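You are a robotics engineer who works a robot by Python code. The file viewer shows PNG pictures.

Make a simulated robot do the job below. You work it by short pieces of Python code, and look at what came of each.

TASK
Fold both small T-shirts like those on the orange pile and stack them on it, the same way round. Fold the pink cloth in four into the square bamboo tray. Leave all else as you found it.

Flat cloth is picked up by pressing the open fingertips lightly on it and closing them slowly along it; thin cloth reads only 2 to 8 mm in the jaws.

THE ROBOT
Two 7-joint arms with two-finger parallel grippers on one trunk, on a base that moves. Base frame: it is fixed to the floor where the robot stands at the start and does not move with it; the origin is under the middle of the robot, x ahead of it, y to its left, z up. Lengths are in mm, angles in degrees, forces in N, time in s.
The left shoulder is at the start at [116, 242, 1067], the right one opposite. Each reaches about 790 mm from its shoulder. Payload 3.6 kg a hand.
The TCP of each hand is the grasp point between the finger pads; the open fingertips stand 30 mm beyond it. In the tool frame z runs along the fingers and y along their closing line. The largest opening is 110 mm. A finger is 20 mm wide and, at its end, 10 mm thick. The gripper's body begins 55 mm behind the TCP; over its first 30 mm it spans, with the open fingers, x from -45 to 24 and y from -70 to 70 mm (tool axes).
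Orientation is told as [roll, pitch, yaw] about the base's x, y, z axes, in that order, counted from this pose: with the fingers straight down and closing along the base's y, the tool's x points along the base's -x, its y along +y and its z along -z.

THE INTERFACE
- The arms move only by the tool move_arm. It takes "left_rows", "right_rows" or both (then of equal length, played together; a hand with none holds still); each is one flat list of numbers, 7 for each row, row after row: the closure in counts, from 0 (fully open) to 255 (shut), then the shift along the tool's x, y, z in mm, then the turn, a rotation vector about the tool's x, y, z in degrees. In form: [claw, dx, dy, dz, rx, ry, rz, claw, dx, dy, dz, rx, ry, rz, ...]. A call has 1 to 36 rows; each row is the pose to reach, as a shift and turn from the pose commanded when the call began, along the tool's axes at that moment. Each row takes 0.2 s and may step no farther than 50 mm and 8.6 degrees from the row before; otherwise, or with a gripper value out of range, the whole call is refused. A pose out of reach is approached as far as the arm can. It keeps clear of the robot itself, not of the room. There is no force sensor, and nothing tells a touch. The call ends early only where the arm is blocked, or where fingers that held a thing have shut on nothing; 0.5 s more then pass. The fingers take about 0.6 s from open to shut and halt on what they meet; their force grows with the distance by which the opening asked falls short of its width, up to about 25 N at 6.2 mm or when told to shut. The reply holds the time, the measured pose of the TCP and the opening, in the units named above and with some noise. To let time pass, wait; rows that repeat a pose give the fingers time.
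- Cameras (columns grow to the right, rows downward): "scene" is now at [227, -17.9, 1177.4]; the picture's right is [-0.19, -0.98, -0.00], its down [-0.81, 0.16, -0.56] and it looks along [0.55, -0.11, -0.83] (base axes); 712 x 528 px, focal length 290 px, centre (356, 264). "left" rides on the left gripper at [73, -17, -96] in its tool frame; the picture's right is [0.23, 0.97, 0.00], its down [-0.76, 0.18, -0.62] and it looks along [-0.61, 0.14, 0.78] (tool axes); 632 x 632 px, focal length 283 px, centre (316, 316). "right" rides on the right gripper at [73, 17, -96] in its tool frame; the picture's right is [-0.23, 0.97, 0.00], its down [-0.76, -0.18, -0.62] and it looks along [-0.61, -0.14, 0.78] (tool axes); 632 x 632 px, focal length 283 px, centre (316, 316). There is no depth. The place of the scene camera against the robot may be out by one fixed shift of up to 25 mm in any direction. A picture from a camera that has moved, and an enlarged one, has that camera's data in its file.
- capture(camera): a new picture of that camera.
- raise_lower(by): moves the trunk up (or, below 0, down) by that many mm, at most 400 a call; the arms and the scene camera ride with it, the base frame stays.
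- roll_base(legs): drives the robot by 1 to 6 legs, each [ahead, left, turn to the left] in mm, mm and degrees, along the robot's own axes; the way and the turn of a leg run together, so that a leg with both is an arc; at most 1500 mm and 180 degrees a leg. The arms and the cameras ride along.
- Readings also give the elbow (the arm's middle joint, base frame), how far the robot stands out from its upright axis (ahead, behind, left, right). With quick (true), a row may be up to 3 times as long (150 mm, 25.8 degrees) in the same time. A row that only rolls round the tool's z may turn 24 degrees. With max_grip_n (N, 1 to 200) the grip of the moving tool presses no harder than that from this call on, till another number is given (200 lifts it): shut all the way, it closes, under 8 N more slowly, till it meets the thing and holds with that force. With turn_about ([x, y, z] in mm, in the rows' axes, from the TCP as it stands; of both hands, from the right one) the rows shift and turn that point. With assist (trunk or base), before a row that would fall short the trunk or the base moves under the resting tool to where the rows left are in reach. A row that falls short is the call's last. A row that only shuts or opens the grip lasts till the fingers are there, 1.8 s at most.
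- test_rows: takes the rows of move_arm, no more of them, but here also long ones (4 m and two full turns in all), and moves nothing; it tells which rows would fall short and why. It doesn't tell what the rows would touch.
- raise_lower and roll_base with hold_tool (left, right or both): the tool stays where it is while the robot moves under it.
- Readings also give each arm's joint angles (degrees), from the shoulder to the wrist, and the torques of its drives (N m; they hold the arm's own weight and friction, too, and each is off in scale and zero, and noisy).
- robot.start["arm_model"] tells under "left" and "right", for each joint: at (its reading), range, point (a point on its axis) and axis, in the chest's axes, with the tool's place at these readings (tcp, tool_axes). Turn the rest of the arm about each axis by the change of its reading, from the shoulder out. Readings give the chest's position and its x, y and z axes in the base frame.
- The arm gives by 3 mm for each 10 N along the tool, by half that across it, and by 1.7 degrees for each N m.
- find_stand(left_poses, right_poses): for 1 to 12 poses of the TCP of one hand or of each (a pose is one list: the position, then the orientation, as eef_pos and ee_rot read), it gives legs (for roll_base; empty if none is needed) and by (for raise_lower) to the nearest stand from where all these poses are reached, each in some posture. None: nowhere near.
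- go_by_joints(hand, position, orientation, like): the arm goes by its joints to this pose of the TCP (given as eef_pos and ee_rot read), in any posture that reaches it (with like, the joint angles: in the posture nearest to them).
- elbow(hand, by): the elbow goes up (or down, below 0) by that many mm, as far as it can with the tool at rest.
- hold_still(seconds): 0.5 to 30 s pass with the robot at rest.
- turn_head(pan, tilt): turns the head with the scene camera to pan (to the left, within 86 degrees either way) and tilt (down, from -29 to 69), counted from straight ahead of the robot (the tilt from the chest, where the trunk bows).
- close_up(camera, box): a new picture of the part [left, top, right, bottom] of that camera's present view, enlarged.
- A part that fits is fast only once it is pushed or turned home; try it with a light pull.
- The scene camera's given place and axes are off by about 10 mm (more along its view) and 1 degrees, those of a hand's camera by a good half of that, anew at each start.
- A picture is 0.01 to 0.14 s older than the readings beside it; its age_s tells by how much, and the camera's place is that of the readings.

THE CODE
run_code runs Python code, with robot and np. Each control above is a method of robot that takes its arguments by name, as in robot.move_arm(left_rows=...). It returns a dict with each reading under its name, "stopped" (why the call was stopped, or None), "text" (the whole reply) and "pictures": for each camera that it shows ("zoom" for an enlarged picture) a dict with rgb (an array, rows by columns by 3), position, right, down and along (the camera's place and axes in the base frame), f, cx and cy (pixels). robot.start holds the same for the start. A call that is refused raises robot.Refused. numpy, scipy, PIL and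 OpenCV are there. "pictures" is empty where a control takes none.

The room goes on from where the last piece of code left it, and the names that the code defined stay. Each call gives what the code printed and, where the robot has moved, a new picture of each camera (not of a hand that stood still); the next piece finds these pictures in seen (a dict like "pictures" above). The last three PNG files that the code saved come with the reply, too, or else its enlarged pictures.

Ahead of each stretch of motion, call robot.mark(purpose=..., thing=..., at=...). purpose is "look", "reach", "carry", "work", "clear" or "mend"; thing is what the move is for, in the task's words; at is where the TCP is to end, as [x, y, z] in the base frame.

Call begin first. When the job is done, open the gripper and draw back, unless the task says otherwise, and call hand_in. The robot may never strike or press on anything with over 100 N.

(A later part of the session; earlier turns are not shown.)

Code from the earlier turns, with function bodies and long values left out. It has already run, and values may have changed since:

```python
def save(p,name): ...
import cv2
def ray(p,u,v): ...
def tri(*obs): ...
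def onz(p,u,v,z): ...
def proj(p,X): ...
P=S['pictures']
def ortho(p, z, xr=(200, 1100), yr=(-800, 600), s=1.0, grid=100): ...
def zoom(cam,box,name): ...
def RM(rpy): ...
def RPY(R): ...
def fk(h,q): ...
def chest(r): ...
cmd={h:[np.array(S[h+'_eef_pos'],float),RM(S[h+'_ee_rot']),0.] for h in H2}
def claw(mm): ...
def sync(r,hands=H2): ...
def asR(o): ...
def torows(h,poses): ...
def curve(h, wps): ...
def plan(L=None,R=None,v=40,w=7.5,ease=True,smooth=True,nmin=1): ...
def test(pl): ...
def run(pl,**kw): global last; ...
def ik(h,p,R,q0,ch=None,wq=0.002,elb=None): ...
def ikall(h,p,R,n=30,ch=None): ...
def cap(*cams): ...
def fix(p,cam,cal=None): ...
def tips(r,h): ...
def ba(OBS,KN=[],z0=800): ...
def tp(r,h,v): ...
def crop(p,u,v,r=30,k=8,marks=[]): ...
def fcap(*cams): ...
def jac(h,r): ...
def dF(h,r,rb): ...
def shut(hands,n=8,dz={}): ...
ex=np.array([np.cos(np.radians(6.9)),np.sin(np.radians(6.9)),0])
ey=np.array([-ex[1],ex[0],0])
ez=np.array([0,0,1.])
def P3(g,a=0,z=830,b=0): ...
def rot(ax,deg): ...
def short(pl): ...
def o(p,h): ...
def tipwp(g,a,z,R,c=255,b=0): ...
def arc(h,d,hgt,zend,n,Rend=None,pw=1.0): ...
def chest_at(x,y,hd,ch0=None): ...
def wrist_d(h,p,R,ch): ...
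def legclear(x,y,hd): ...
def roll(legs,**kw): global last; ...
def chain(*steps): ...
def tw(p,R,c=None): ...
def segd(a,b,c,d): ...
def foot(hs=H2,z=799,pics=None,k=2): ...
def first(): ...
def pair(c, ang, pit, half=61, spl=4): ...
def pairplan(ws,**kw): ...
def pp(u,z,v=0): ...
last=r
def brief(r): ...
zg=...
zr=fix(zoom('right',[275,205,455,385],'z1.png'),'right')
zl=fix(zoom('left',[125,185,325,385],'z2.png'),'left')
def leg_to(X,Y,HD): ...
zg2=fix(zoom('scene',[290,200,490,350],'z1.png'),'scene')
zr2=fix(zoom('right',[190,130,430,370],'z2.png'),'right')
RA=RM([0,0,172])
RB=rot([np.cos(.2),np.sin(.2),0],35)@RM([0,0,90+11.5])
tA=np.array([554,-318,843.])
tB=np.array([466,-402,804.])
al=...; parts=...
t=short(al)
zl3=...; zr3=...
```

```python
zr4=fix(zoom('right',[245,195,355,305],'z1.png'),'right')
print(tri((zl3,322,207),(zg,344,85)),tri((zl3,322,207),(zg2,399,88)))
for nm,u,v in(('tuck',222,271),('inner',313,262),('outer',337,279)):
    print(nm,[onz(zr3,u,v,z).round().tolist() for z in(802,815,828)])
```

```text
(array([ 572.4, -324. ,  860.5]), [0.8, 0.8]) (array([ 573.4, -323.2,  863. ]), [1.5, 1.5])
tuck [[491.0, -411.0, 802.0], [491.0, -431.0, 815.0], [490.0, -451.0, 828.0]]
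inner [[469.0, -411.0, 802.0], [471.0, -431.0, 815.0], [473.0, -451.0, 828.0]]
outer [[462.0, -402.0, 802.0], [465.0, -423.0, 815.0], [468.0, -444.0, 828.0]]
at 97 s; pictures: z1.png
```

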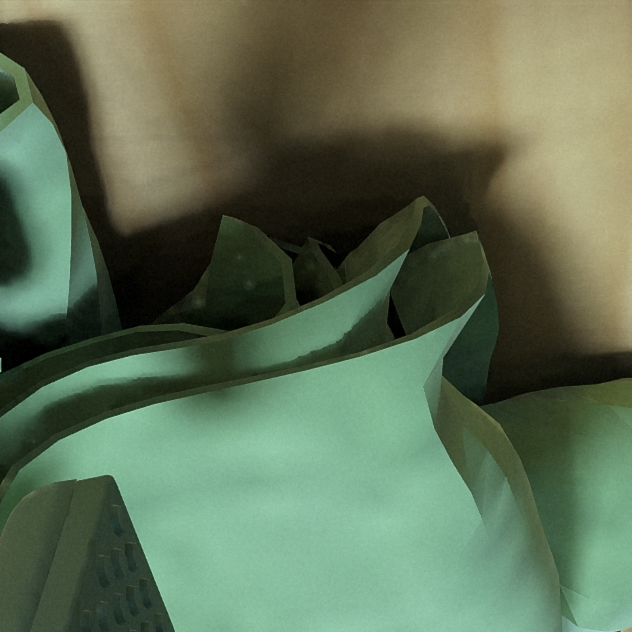

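```python
robot.mark(purpose='reach',thing='green T-shirt',at=[555,-316,874])
tA=np.array([556,-316,844.])
r=run(plan(L=[tw(tA,RA,claw(66))],v=16))
B=fcap('left');save(cv2.resize(B['left']['rgb'][150:370,200:440],None,fx=3,fy=3,interpolation=cv2.INTER_CUBIC),'z1.png')
```

```text
t=98.8 | left [556.8, -316.6, 873.4] [-0.3, 0.0, 171.8] open 64.2 err [ 0.8 -0.6 -0.6]| right [476.7, -449.9, 873.1] [0.1, -35.2, 101.4] open 59.7 err [ 1.  -0.1 -0.5] 
   elbows [458.0, -56.8, 985.0] [388.2, -825.1, 1023.9]
at 99 s; pictures: scene, left, z1.png
```

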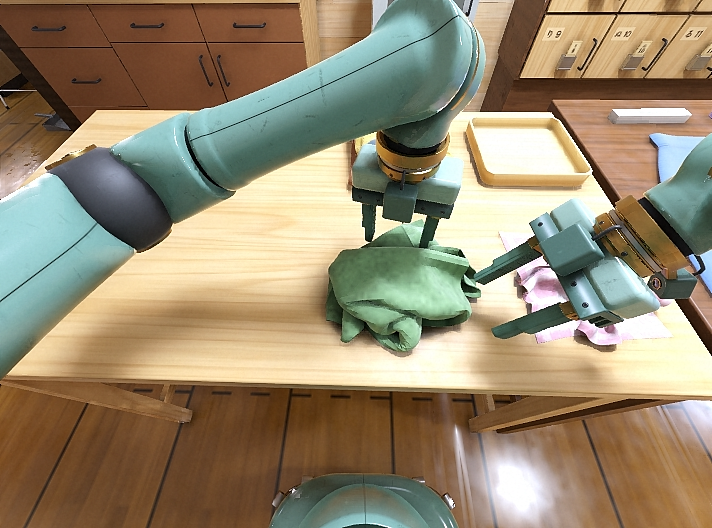

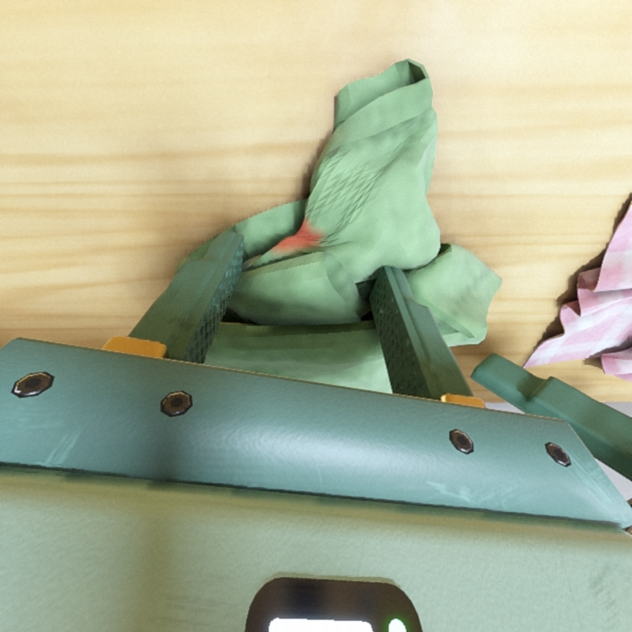

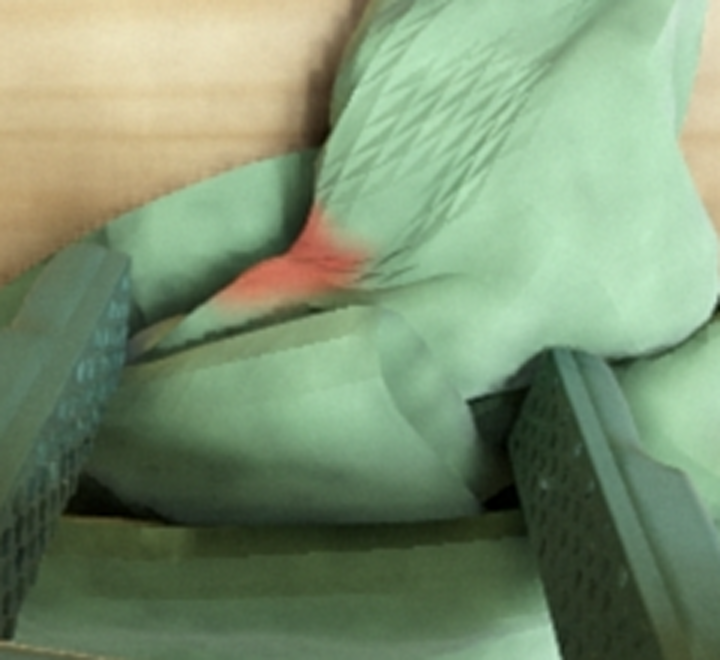

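```python
r=run(plan(L=[tw(tA+[-5,-3,-2],RA,255)],nmin=6,ease=False))
zoom('left',[220,170,420,370],'z1.png')
```

```text
t=101.2 | left [551.6, -318.9, 872.1] [0.2, 0.0, 171.8] open 4.2 err [0.6 0.1 0.1]| right [476.7, -449.9, 873.1] [0.1, -35.2, 101.4] open 59.7 err [ 1.  -0.1 -0.5] 
   elbows [457.0, -56.1, 983.0] [388.2, -825.1, 1023.9]
at 101 s; pictures: scene, left, z1.png
```

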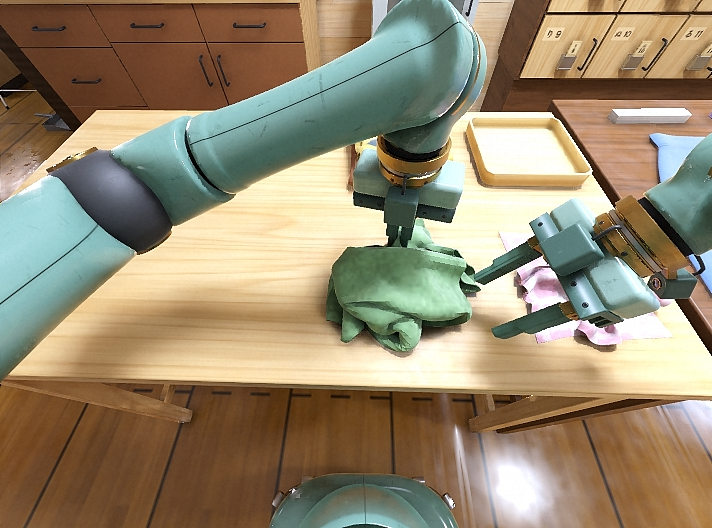

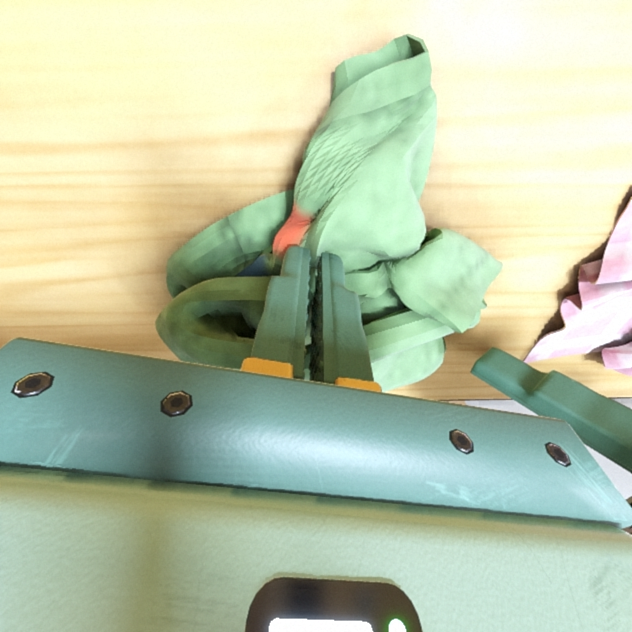

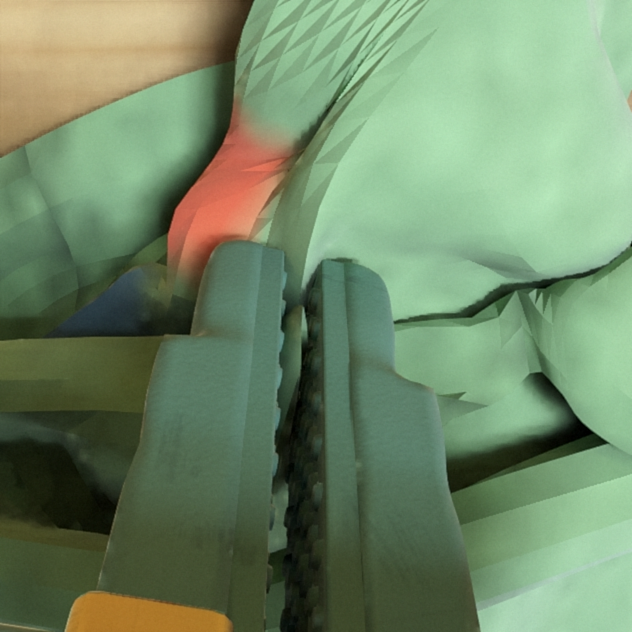

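```python
robot.mark(purpose='work',thing='green T-shirt',at=[560,-230,1080])
pl=plan(L=[tw([556,-310,920],RM([0,0,185]),255),tw([560,-260,1050],rot(ex,-20)@RM([0,0,240]),255)],v=26,w=6)
t=short(pl);print(t)
if 'every row' in t: r=run(pl)
```

```text
every row is in reach
t=104.7 | left [559.1, -250.1, 1077.8] [12.4, -15.8, -121.9] open 3.8 err [ 0.3 -0.3 -0.4]| right [476.3, -450.3, 873.1] [0.1, -35.2, 101.4] open 59.7 err [ 0.6 -0.5 -0.5] 
   elbows [432.8, 48.1, 1131.9] [387.1, -824.9, 1023.9]
at 105 s; pictures: scene, left
```

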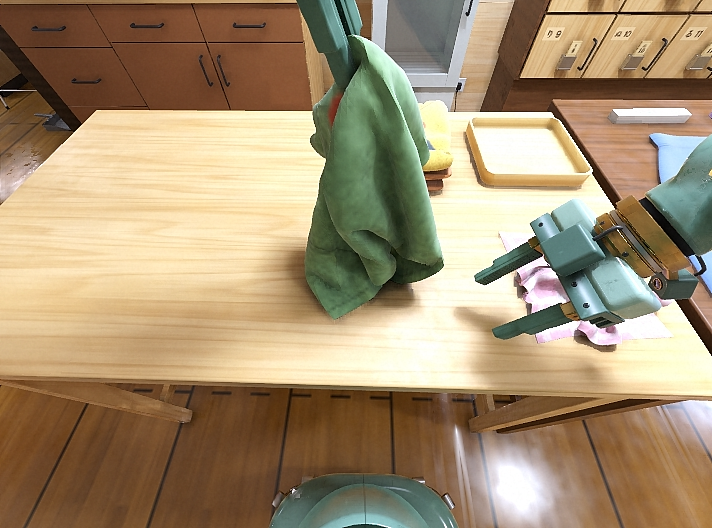

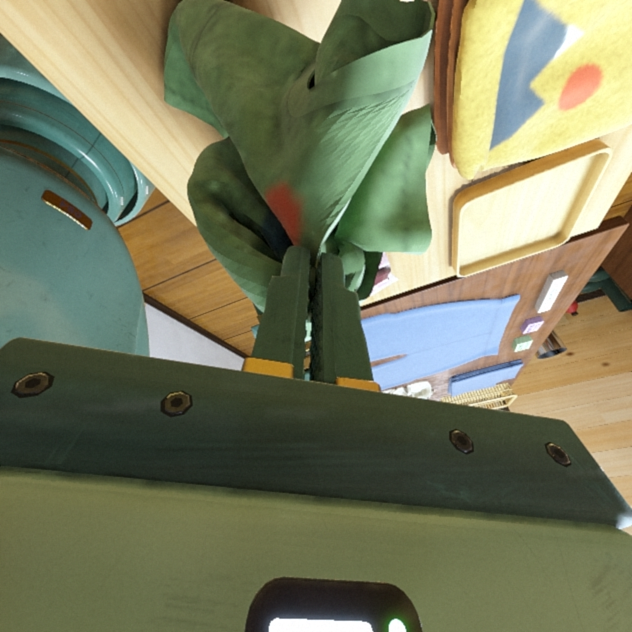

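```python
B=fcap();save(B['right'],'z3.png')
zg=fix(zoom('scene',[270,170,490,335],'z1.png'),'scene');zoom('scene',[260,20,480,185],'z2.png')
```

```text
at 106 s; pictures: z3.png, z1.png, z2.png
```

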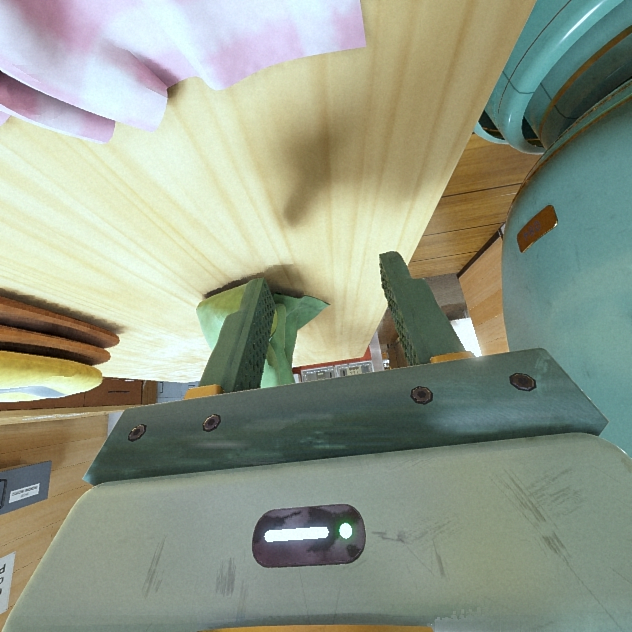

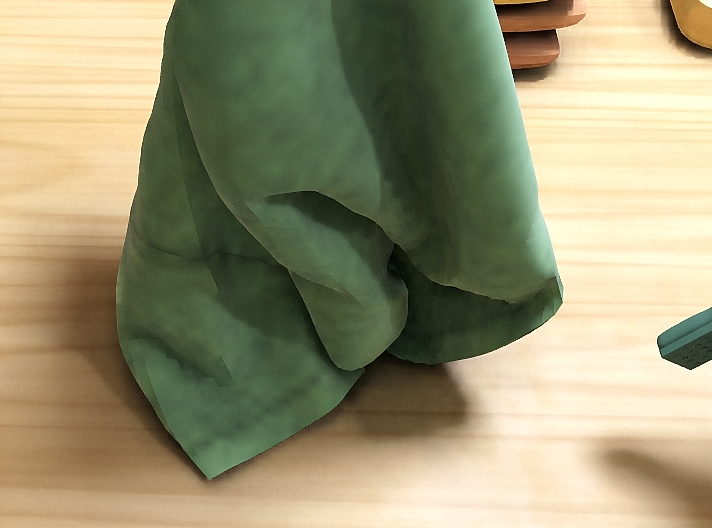

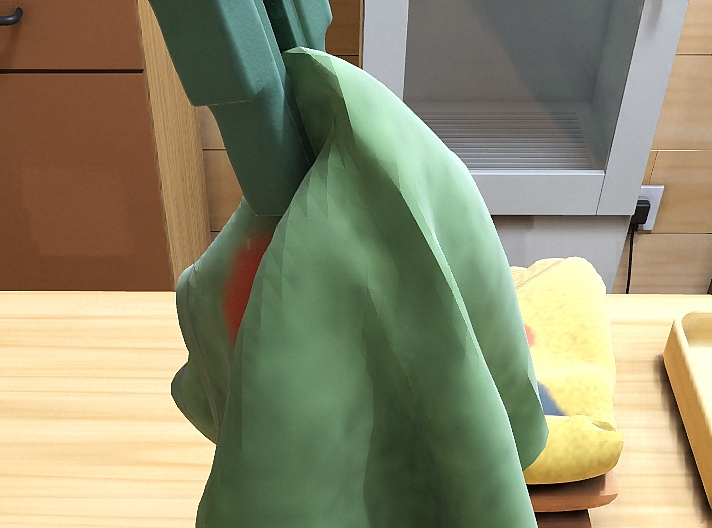

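```python
print(tri((zg,210,479),(B['right'],330,304)))
robot.mark(purpose='carry',thing='green T-shirt',at=[520,130,1120])
pl=plan(L=[tw([575,-255,1085],rot(ey,-10)@rot(ex,-20)@RM([0,0,243]),255),tw([590,-250,1108],rot(ey,-20)@rot(ex,-20)@RM([0,0,245]),255)],R=[tw([480,-470,900],rot(ex,18)@RM([0,0,99]),claw(60)),tw([500,-490,950],RM([0,0,97]),claw(55))],v=30)
t=short(pl);print(t,leg_to(20,30,7))
if 'every row' in t:
    r=run(pl);r=roll([leg_to(20,30,7)])
```

```text
(array([ 448. , -245.4,  799.2]), [0.7, 0.7])
every row is in reach [-1.0, 373.0, -0.6]
t=107.9 | left [579.7, -241.6, 1134.6] [27.6, -5.1, -120.0] open 3.8 err [ 0.5 -0.6  0.1]| right [500.6, -491.2, 979.9] [0.1, -0.1, 97.0] open 53.6 err [ 0.6 -1.2 -0.1] 
   elbows [422.1, 52.0, 1160.9] [446.1, -771.9, 1125.1]
t=110.7 | left [532.0, 121.9, 1134.4] [27.6, -5.1, -120.1] open 3.8 err [0. 0. 0.]| right [452.4, -127.4, 979.8] [0.1, -0.1, 96.9] open 53.6 err [0. 0. 0.] 
   elbows [375.1, 414.9, 1161.0] [397.9, -409.0, 1125.1]
[23.6, 25.5, 7.0] [121.7, 37.0, 1070.8] [550.0, 280.0, 410.0, 540.0]
at 111 s; pictures: scene, right, left
```

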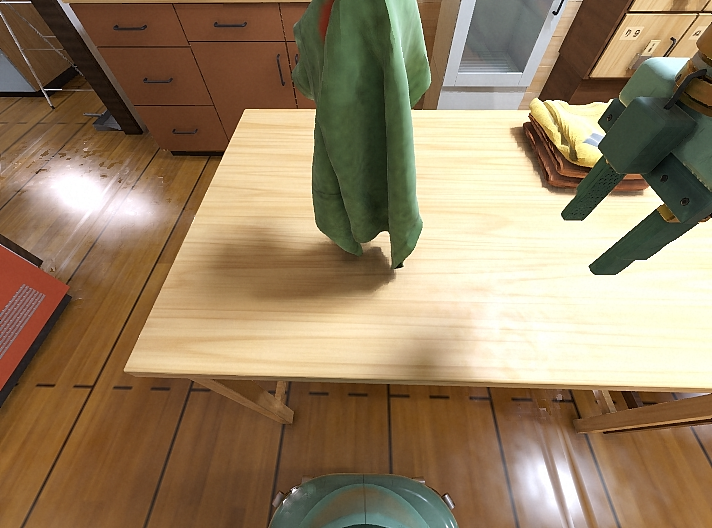

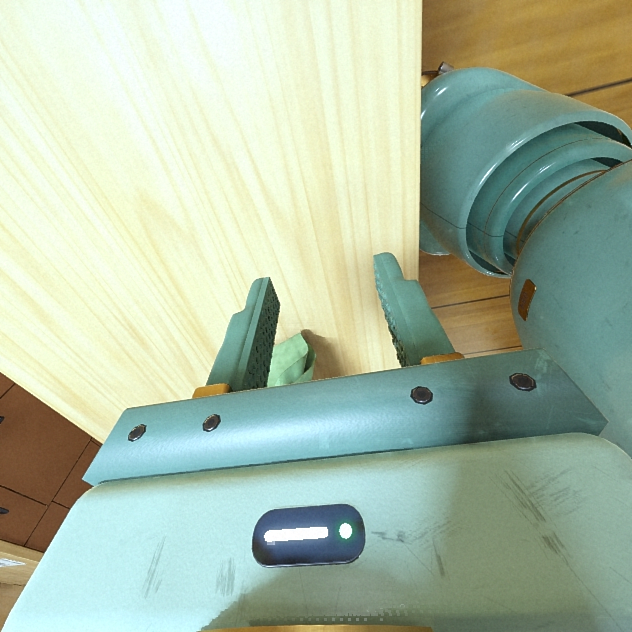

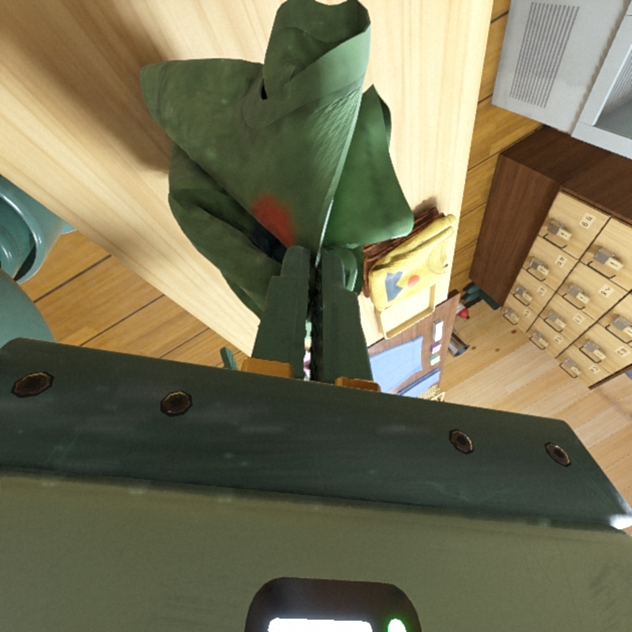

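```python
B=fcap()
zg=fix(zoom('scene',[290,170,450,290],'z1.png'),'scene');zr=fix(zoom('right',[240,290,350,400],'z2.png'),'right');zl=fix(zoom('left',[120,0,430,310],'z3.png'),'left')
```

```text
at 114 s; pictures: z1.png, z2.png, z3.png
```

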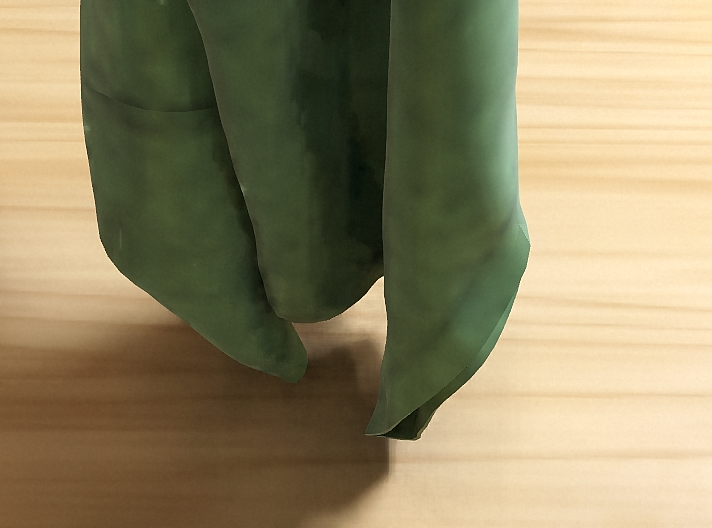

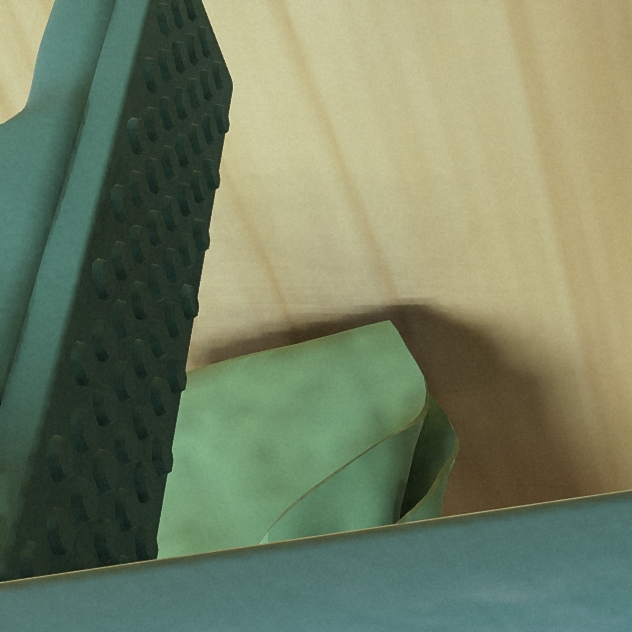

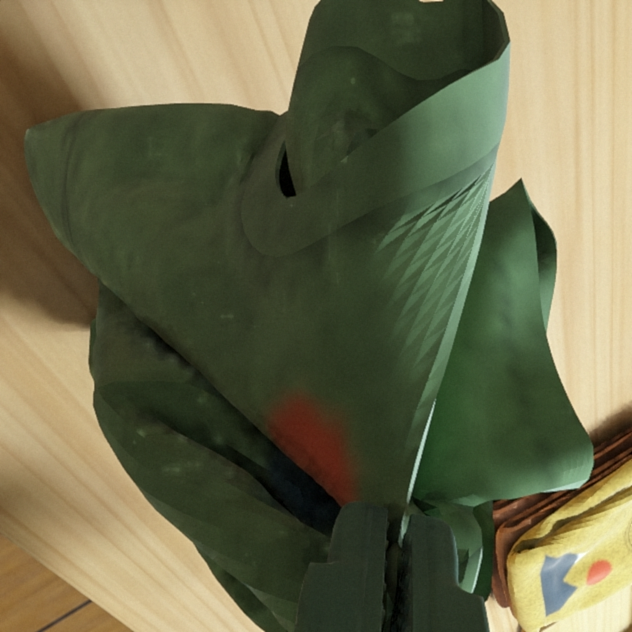

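```python
print(tri((zg,417,438),(zr,390,321)),tri((zg,365,434),(zr,458,445)),tri((zg,365,434),(zr,427,395)))
Rl=cmd['left'][1]
pl=plan(L=[tw([590,118,1070],rot(ey,-8)@Rl,255),tw([670,130,975],rot(ey,-15)@Rl,255),tw([745,140,885],rot(ey,-20)@Rl,255),tw([785,145,845],rot(ey,-22)@Rl,255)],v=28)
t=short(pl);print(t)
robot.mark(purpose='work',thing='green T-shirt',at=pl['left'][-1][0].round().tolist())
if 'every row' in t: r=run(pl)
```

```text
(array([483.7,  58.9, 810.4]), [1.1, 1.1]) (array([469. ,  75.8, 833.6]), [2.1, 2.1]) (array([477. ,  75.9, 819. ]), [0.8, 0.8])
every row is in reach
t=117.3 | left [765.3, 152.8, 865.2] [45.0, 8.3, -119.9] open 3.8 err [ 0.3 -0.1 -0.7]| right [452.5, -127.7, 979.7] [0.1, -0.1, 96.9] open 53.6 err [ 0.1 -0.3 -0.1] 
   elbows [396.1, 356.9, 966.1] [397.9, -409.0, 1125.1]
at 117 s; pictures: scene, left
```

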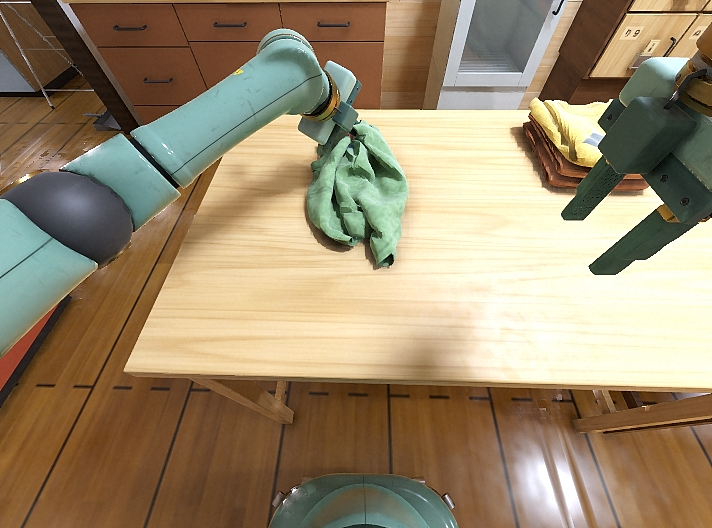

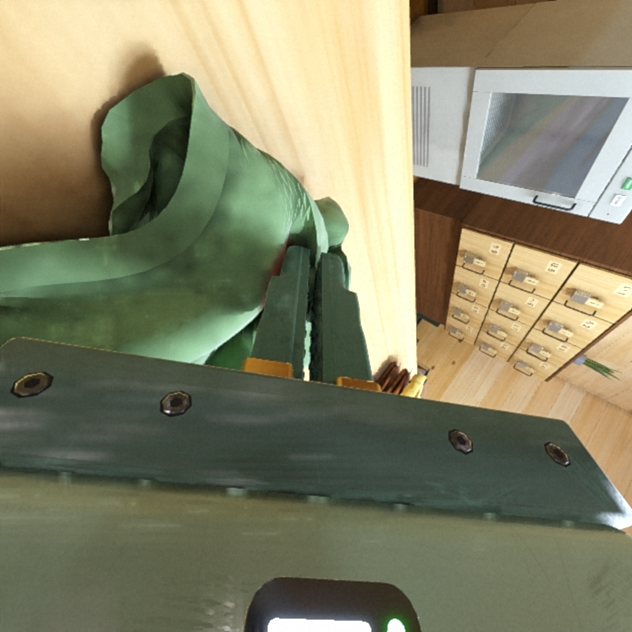

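```python
p,Rl,_=cmd['left']
robot.mark(purpose='reach',thing='green T-shirt',at=[620,215,930])
a={'left':[(p,Rl,claw(20)),(p-6*Rl[:,2],Rl,claw(45))],'right':[tuple(cmd['right'])]*2}
al,parts=chain(lambda:a,lambda:plan(L=[(p-55*Rl[:,2]+25*ez,Rl,claw(55)),tw([630,225,925],RM([0,0,-83]),claw(55))],R=[tw([460,-100,945],RM([0,0,97]),claw(55)),tw([490,10,910],RM([0,0,97]),claw(55))],v=35))
t=short(al);print(t)
if 'every row' in t:
    r=run(al);B=fcap();zg=fix(zoom('scene',[255,115,475,280],'z1.png'),'scene')
```

```text
every row is in reach
t=120.7 | left [630.4, 224.2, 955.2] [-0.1, 0.1, -83.0] open 55.5 err [ 0.4 -0.8  0.2]| right [490.2, 9.6, 939.8] [0.0, 0.1, 96.9] open 53.6 err [ 0.2 -0.4 -0.2] 
   elbows [401.0, 391.0, 1083.0] [471.0, -278.0, 1113.0]
at 121 s; pictures: scene, right, left, z1.png
```

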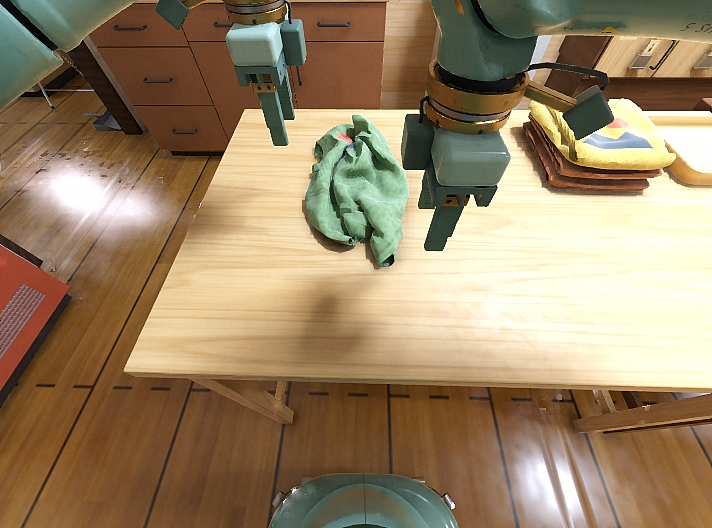

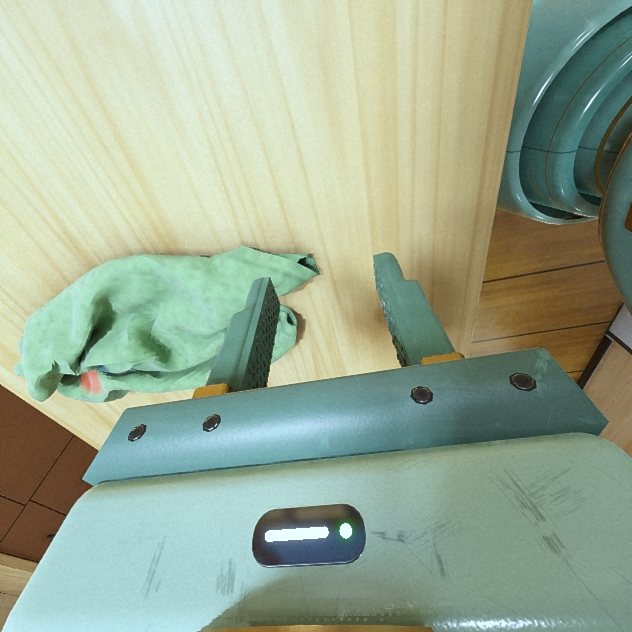

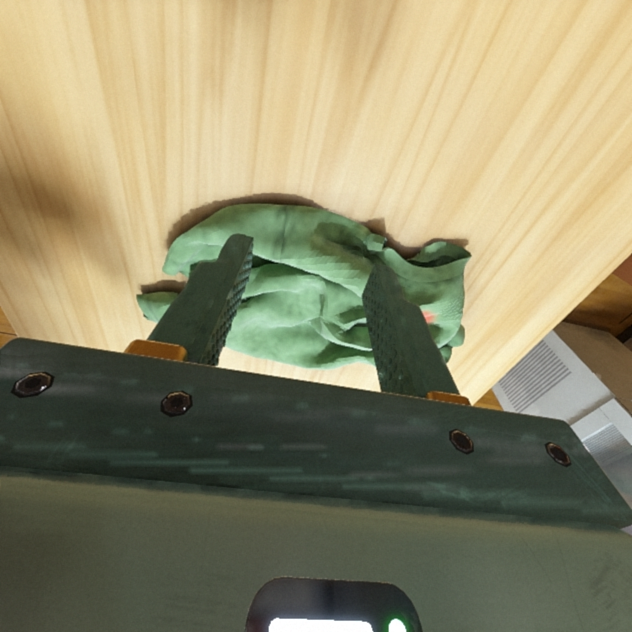

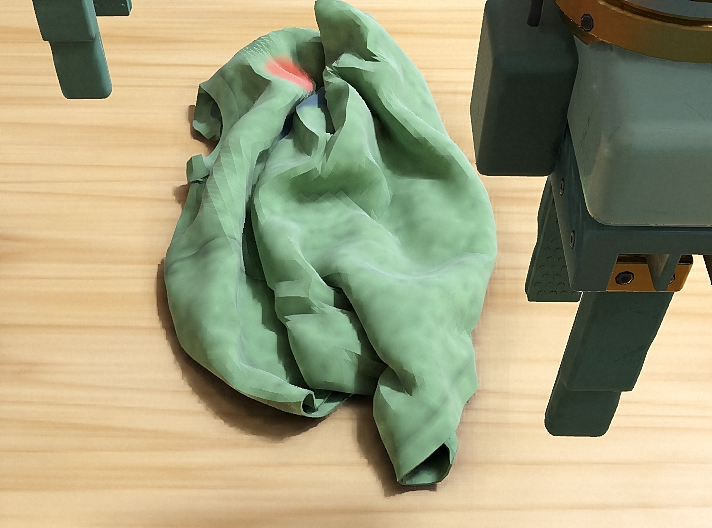

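```python
zl=fix(zoom('left',[230,150,430,350],'z1.png'),'left');zr=fix(zoom('right',[220,205,340,325],'z2.png'),'right')
save(np.hstack([ortho(B[c],812,xr=(440,840),yr=(-20,280),s=1.6,grid=50) for c in('scene','left','right')]),'o.png')
```

```text
at 121 s; pictures: z1.png, z2.png, o.png
```

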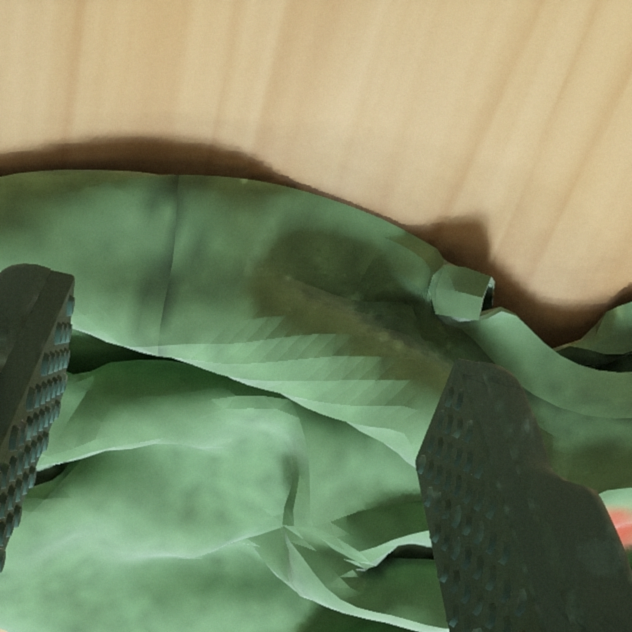

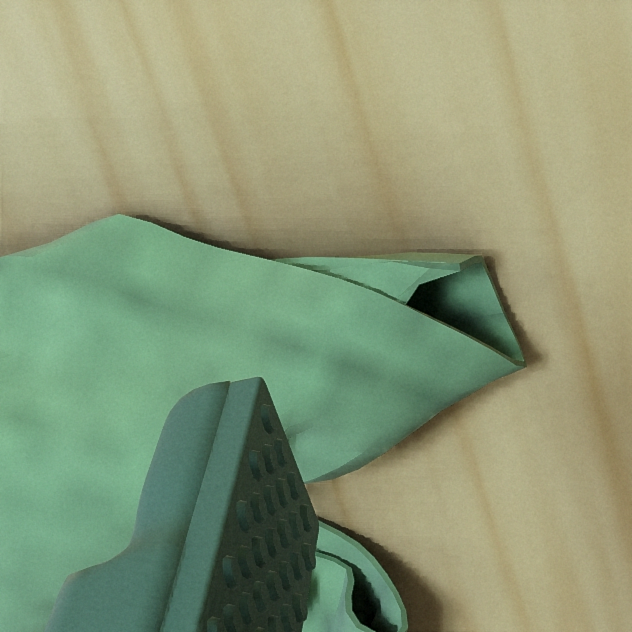

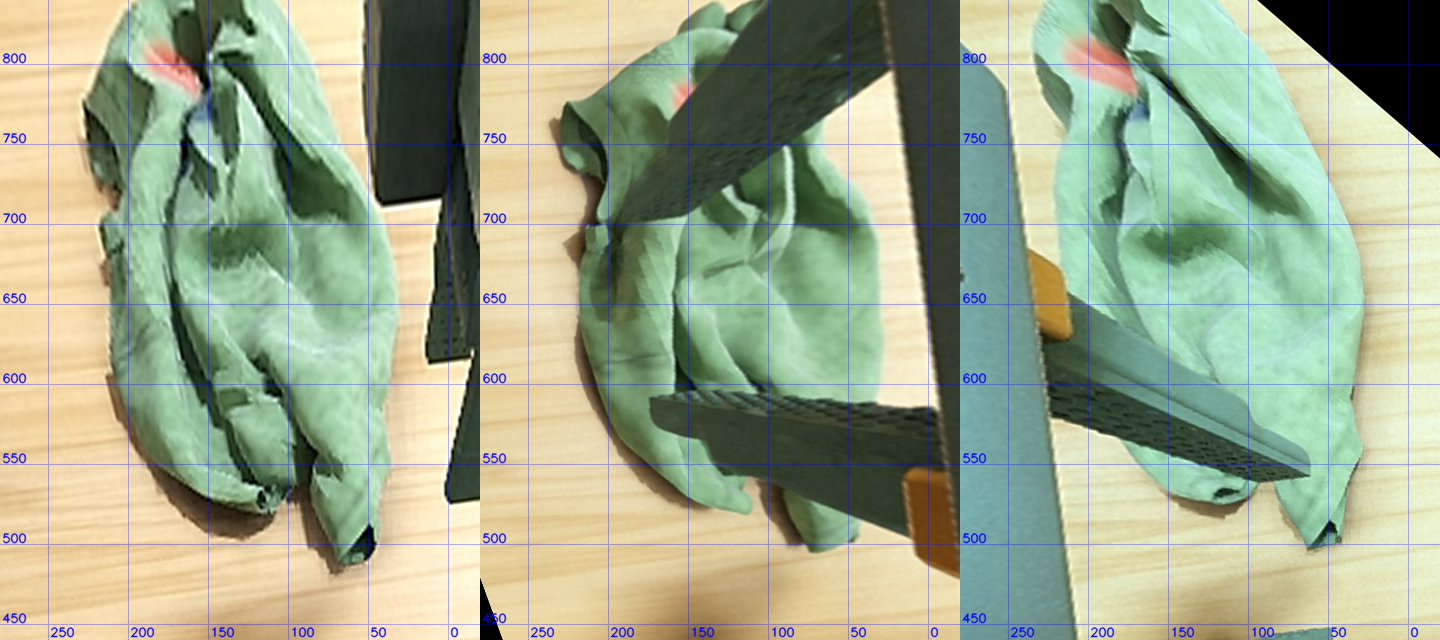

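```python
print(tri((zg,197,178),(zl,440,290)),tri((zg,170,268),(zl,178,176)),tri((zg,398,484),(zr,526,364)),tri((zg,445,481),(zr,485,257)))
gL=np.array([646,202.]);gR=np.array([506,58.])
robot.mark(purpose='reach',thing='green T-shirt',at=[646,202,827])
RLg=RM([0,0,-88]);RRg=RM([0,0,97])
pl=plan(L=[([*gL,880],RLg,claw(48)),([*gL,827],RLg,claw(48))],R=[([*gR,875],RRg,claw(50)),([*gR,828],RRg,claw(50))],v=22)
t=short(pl);print(t)
if 'every row' in t: r=run(pl)
```

```text
(array([685.4, 207. , 812.4]), [1.5, 1.5]) (array([611.4, 207.6, 808.4]), [0.9, 0.9]) (array([495.1,  68.7, 800.2]), [1.5, 1.5]) (array([500.3,  46.7, 799.8]), [1.6, 1.6])
every row is in reach
t=123.0 | left [645.6, 200.8, 830.3] [0.2, 0.1, -88.0] open 46.4 err [-0.4 -1.2  3.3]| right [505.7, 57.9, 832.6] [-0.8, -0.2, 97.0] open 50.9 err [-0.3 -0.1  4.6] 
   elbows [405.1, 361.3, 1006.1] [480.0, -231.0, 1031.8]
at 123 s; pictures: scene, right, left
```

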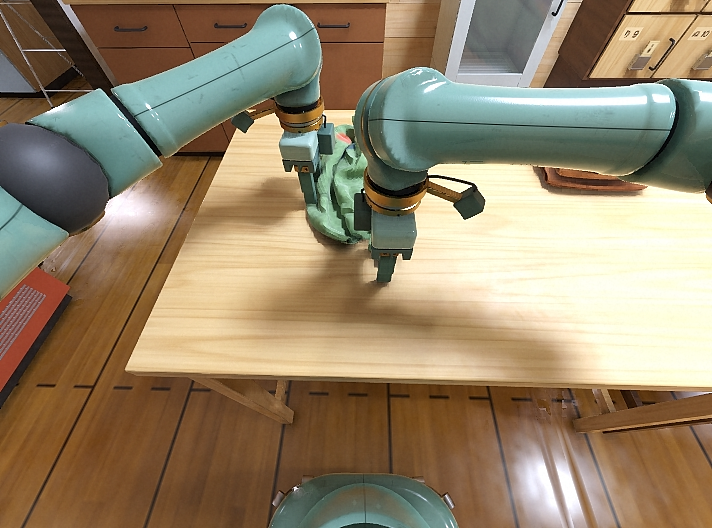

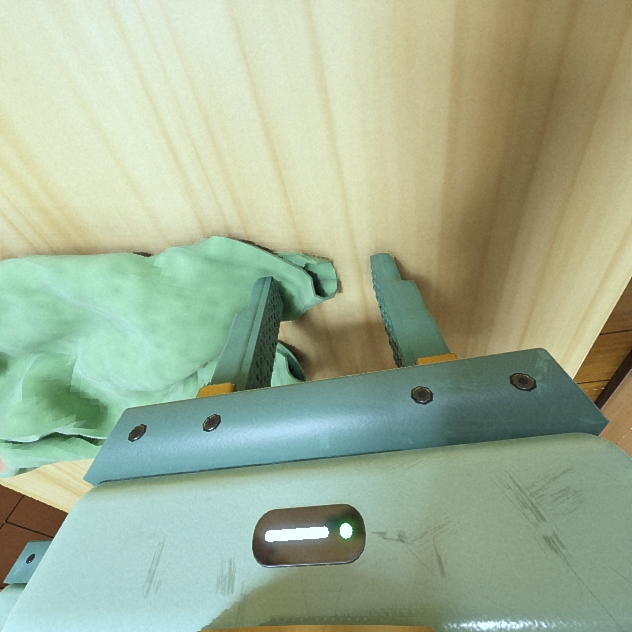

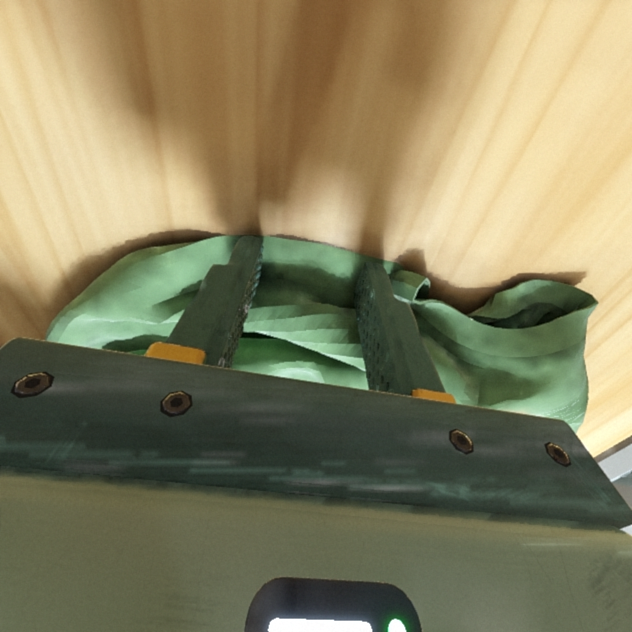

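```python
r=run(plan(L=[([*(gL+[4,0]),827],None,255)],R=[(P3(gR,17,828.5),None,255)],nmin=8,ease=False))
zoom('left',[230,170,410,350],'z1.png');zoom('right',[230,180,410,360],'z2.png')
```

```text
t=124.8 | left [648.9, 200.8, 830.6] [0.0, -0.1, -88.0] open 4.9 err [-1.1 -1.2  3.6]| right [520.6, 60.0, 832.8] [-0.3, -0.1, 96.9] open 4.9 err [-2.3 -0.   4.3] 
   elbows [406.0, 357.0, 1006.1] [481.0, -227.0, 1032.1]
at 125 s; pictures: scene, right, left, z1.png, z2.png
```

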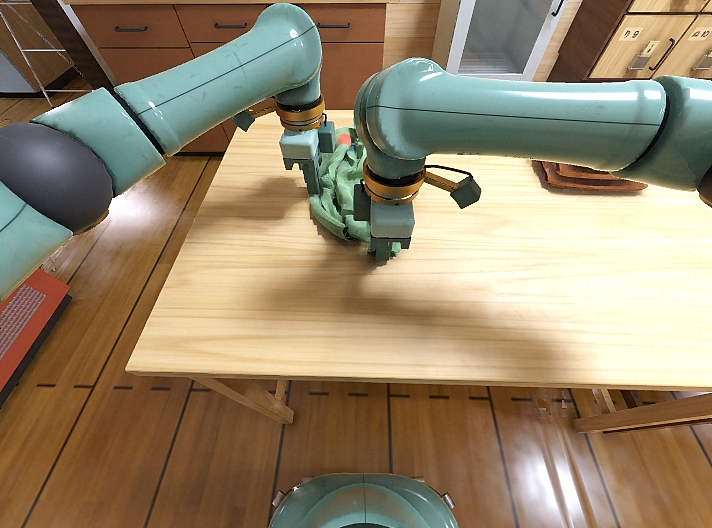

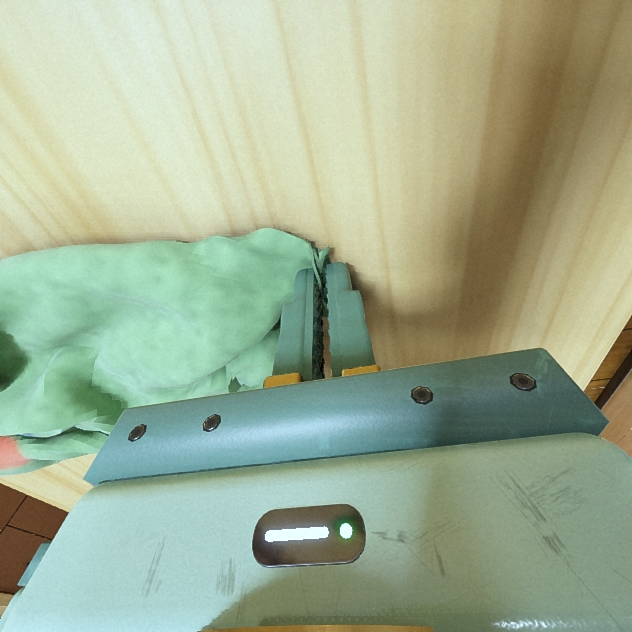

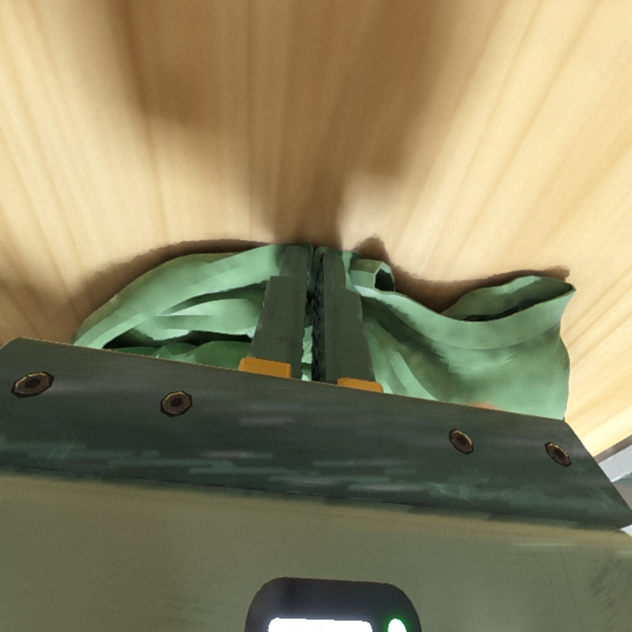

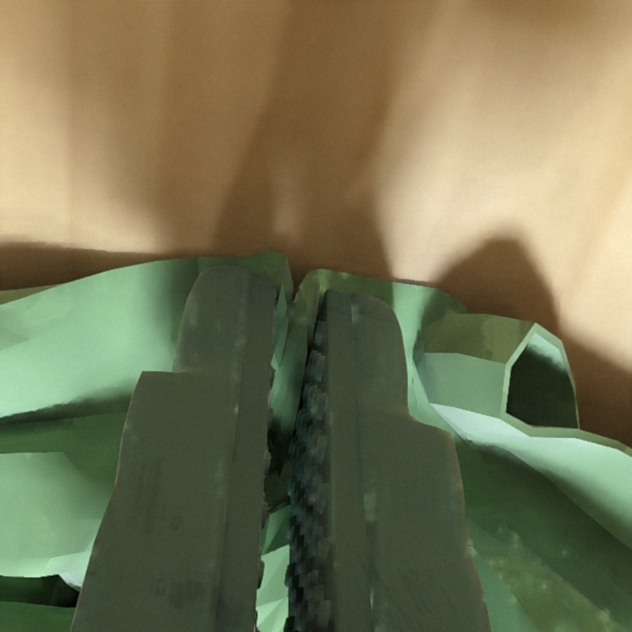

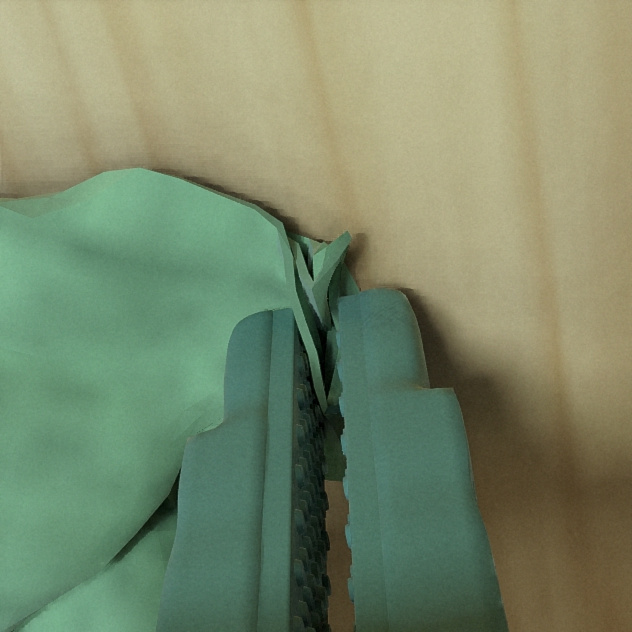

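```python
robot.mark(purpose='work',thing='green T-shirt',at=[480,260,1175])
def LR(c,half,zl,zr,pit,pitr=None):
    c=np.array([c[0],c[1],0.]);pitr=pit if pitr is None else pitr
    return tw(c+half*ey+zl*ez,o(pit,'L'),255),tw(c-half*ey+zr*ez,o(pitr,'R'),255)
def LRplan(ws,**kw):
    W=[LR(*w) for w in ws];return plan(L=[w[0] for w in W],R=[w[1] for w in W],**kw)
w=[LR((560,100),150,1010,1060,-25),LR((540,90),172,1150,1212,-45,-50)]
pl=plan(L=[tw([620,222,880],o(-5,'L'),255)]+[a[0] for a in w],R=[tw([540,15,900],o(-5,'R'),255)]+[a[1] for a in w],v=30)
t=short(pl);print(t)
if 'every row' in t: r=run(pl);print(r['left_joint angles'],r['right_joint angles'])
```

```text
every row is in reach
t=128.7 | left [498.1, 258.0, 1171.8] [44.8, 0.2, -83.3] open 4.6 err [-0.2 -0.2  0.6]| right [538.5, -83.9, 1231.3] [-49.8, -0.2, 96.7] open 3.0 err [ 0.7 -0.4  0. ] 
   elbows [300.0, 497.0, 1186.1] [385.9, -360.9, 1227.1]
[132.0, 42.8, -69.1, 119.6, 129.0, -129.7, 29.7] [143.5, 41.7, -74.1, 113.7, 129.4, -126.3, 25.5]
at 129 s; pictures: scene, right, left
```

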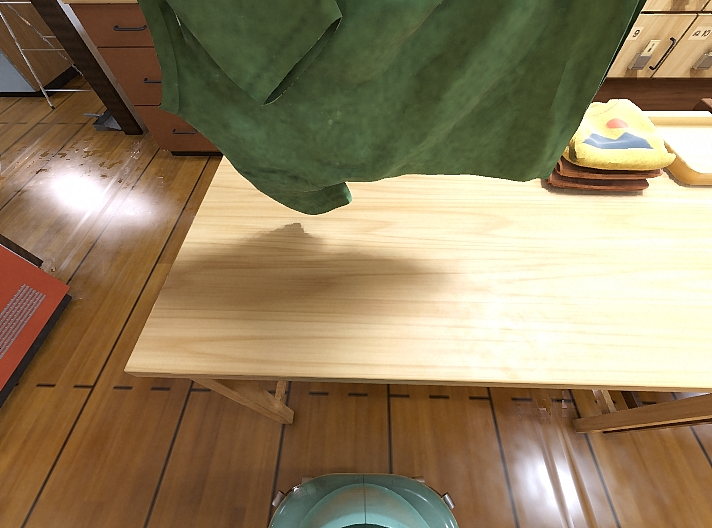

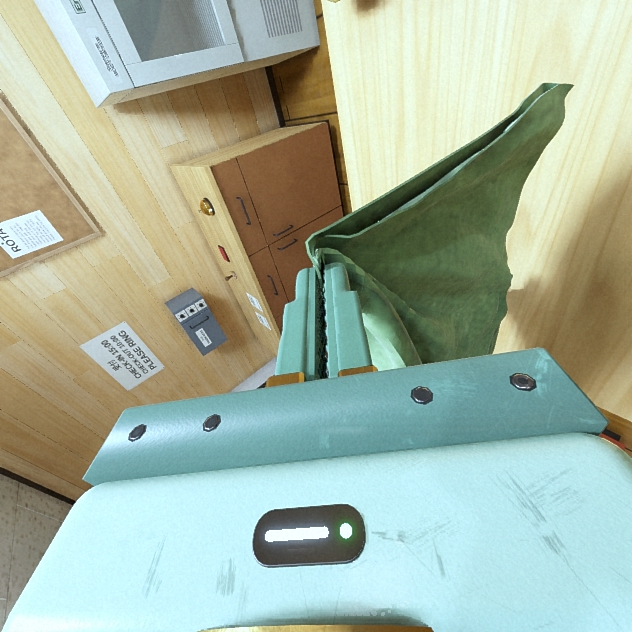

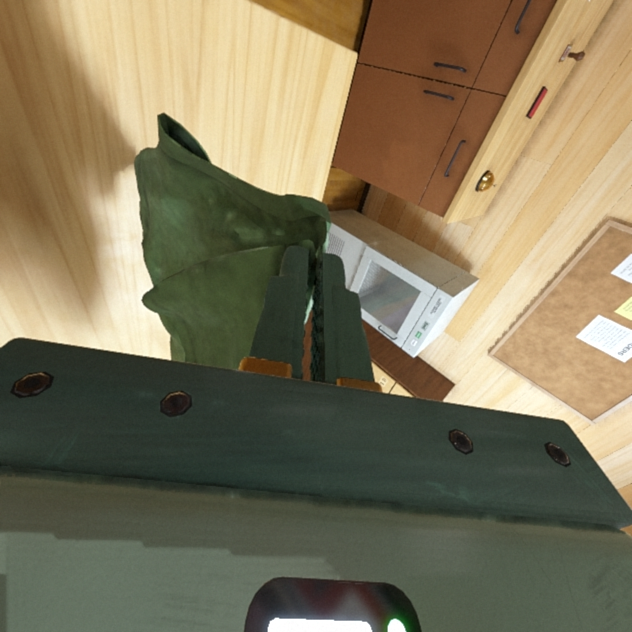

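```python
robot.mark(purpose='look',thing='green T-shirt',at=cmd['left'][0].round().tolist())
r=robot.turn_head(pan=0,tilt=18);last=r
B=fcap()
def vortho(p,c,yr=(-300,300),zr=(790,1260),s=1.5,u=None):
    u=ey if u is None else u
    H=int((zr[1]-zr[0])*s);W=int((yr[1]-yr[0])*s)
    zs=zr[1]-(np.arange(H)+.5)/s;ys=yr[1]-(np.arange(W)+.5)/s
    Z,Y=np.meshgrid(zs,ys,indexing='ij');pts=np.array([c[0],c[1],0.])+Y[...,None]*u+Z[...,None]*ez
    uv=proj(p,pts).astype(np.float32);im=np.ascontiguousarray(cv2.remap(p['rgb'],uv[...,0],uv[...,1],cv2.INTER_CUBIC))
    for z in range(int(np.ceil(zr[0]/50))*50,zr[1],50):
        k=int((zr[1]-z)*s);cv2.line(im,(0,k),(W,k),(90,90,255),1);cv2.putText(im,str(z),(2,k-2),0,.4,(0,0,255),1)
    for y in range(int(np.ceil(yr[0]/50))*50,yr[1],50):
        k=int((yr[1]-y)*s);cv2.line(im,(k,0),(k,H),(90,90,255),1);cv2.putText(im,str(y),(k+2,H-4),0,.4,(0,0,255),1)
    return im
save((255*(vortho(B['scene'],(535,90))/255.)**.7).astype(np.uint8),'o.png')
```

```text
at 130 s; pictures: scene, o.png
```

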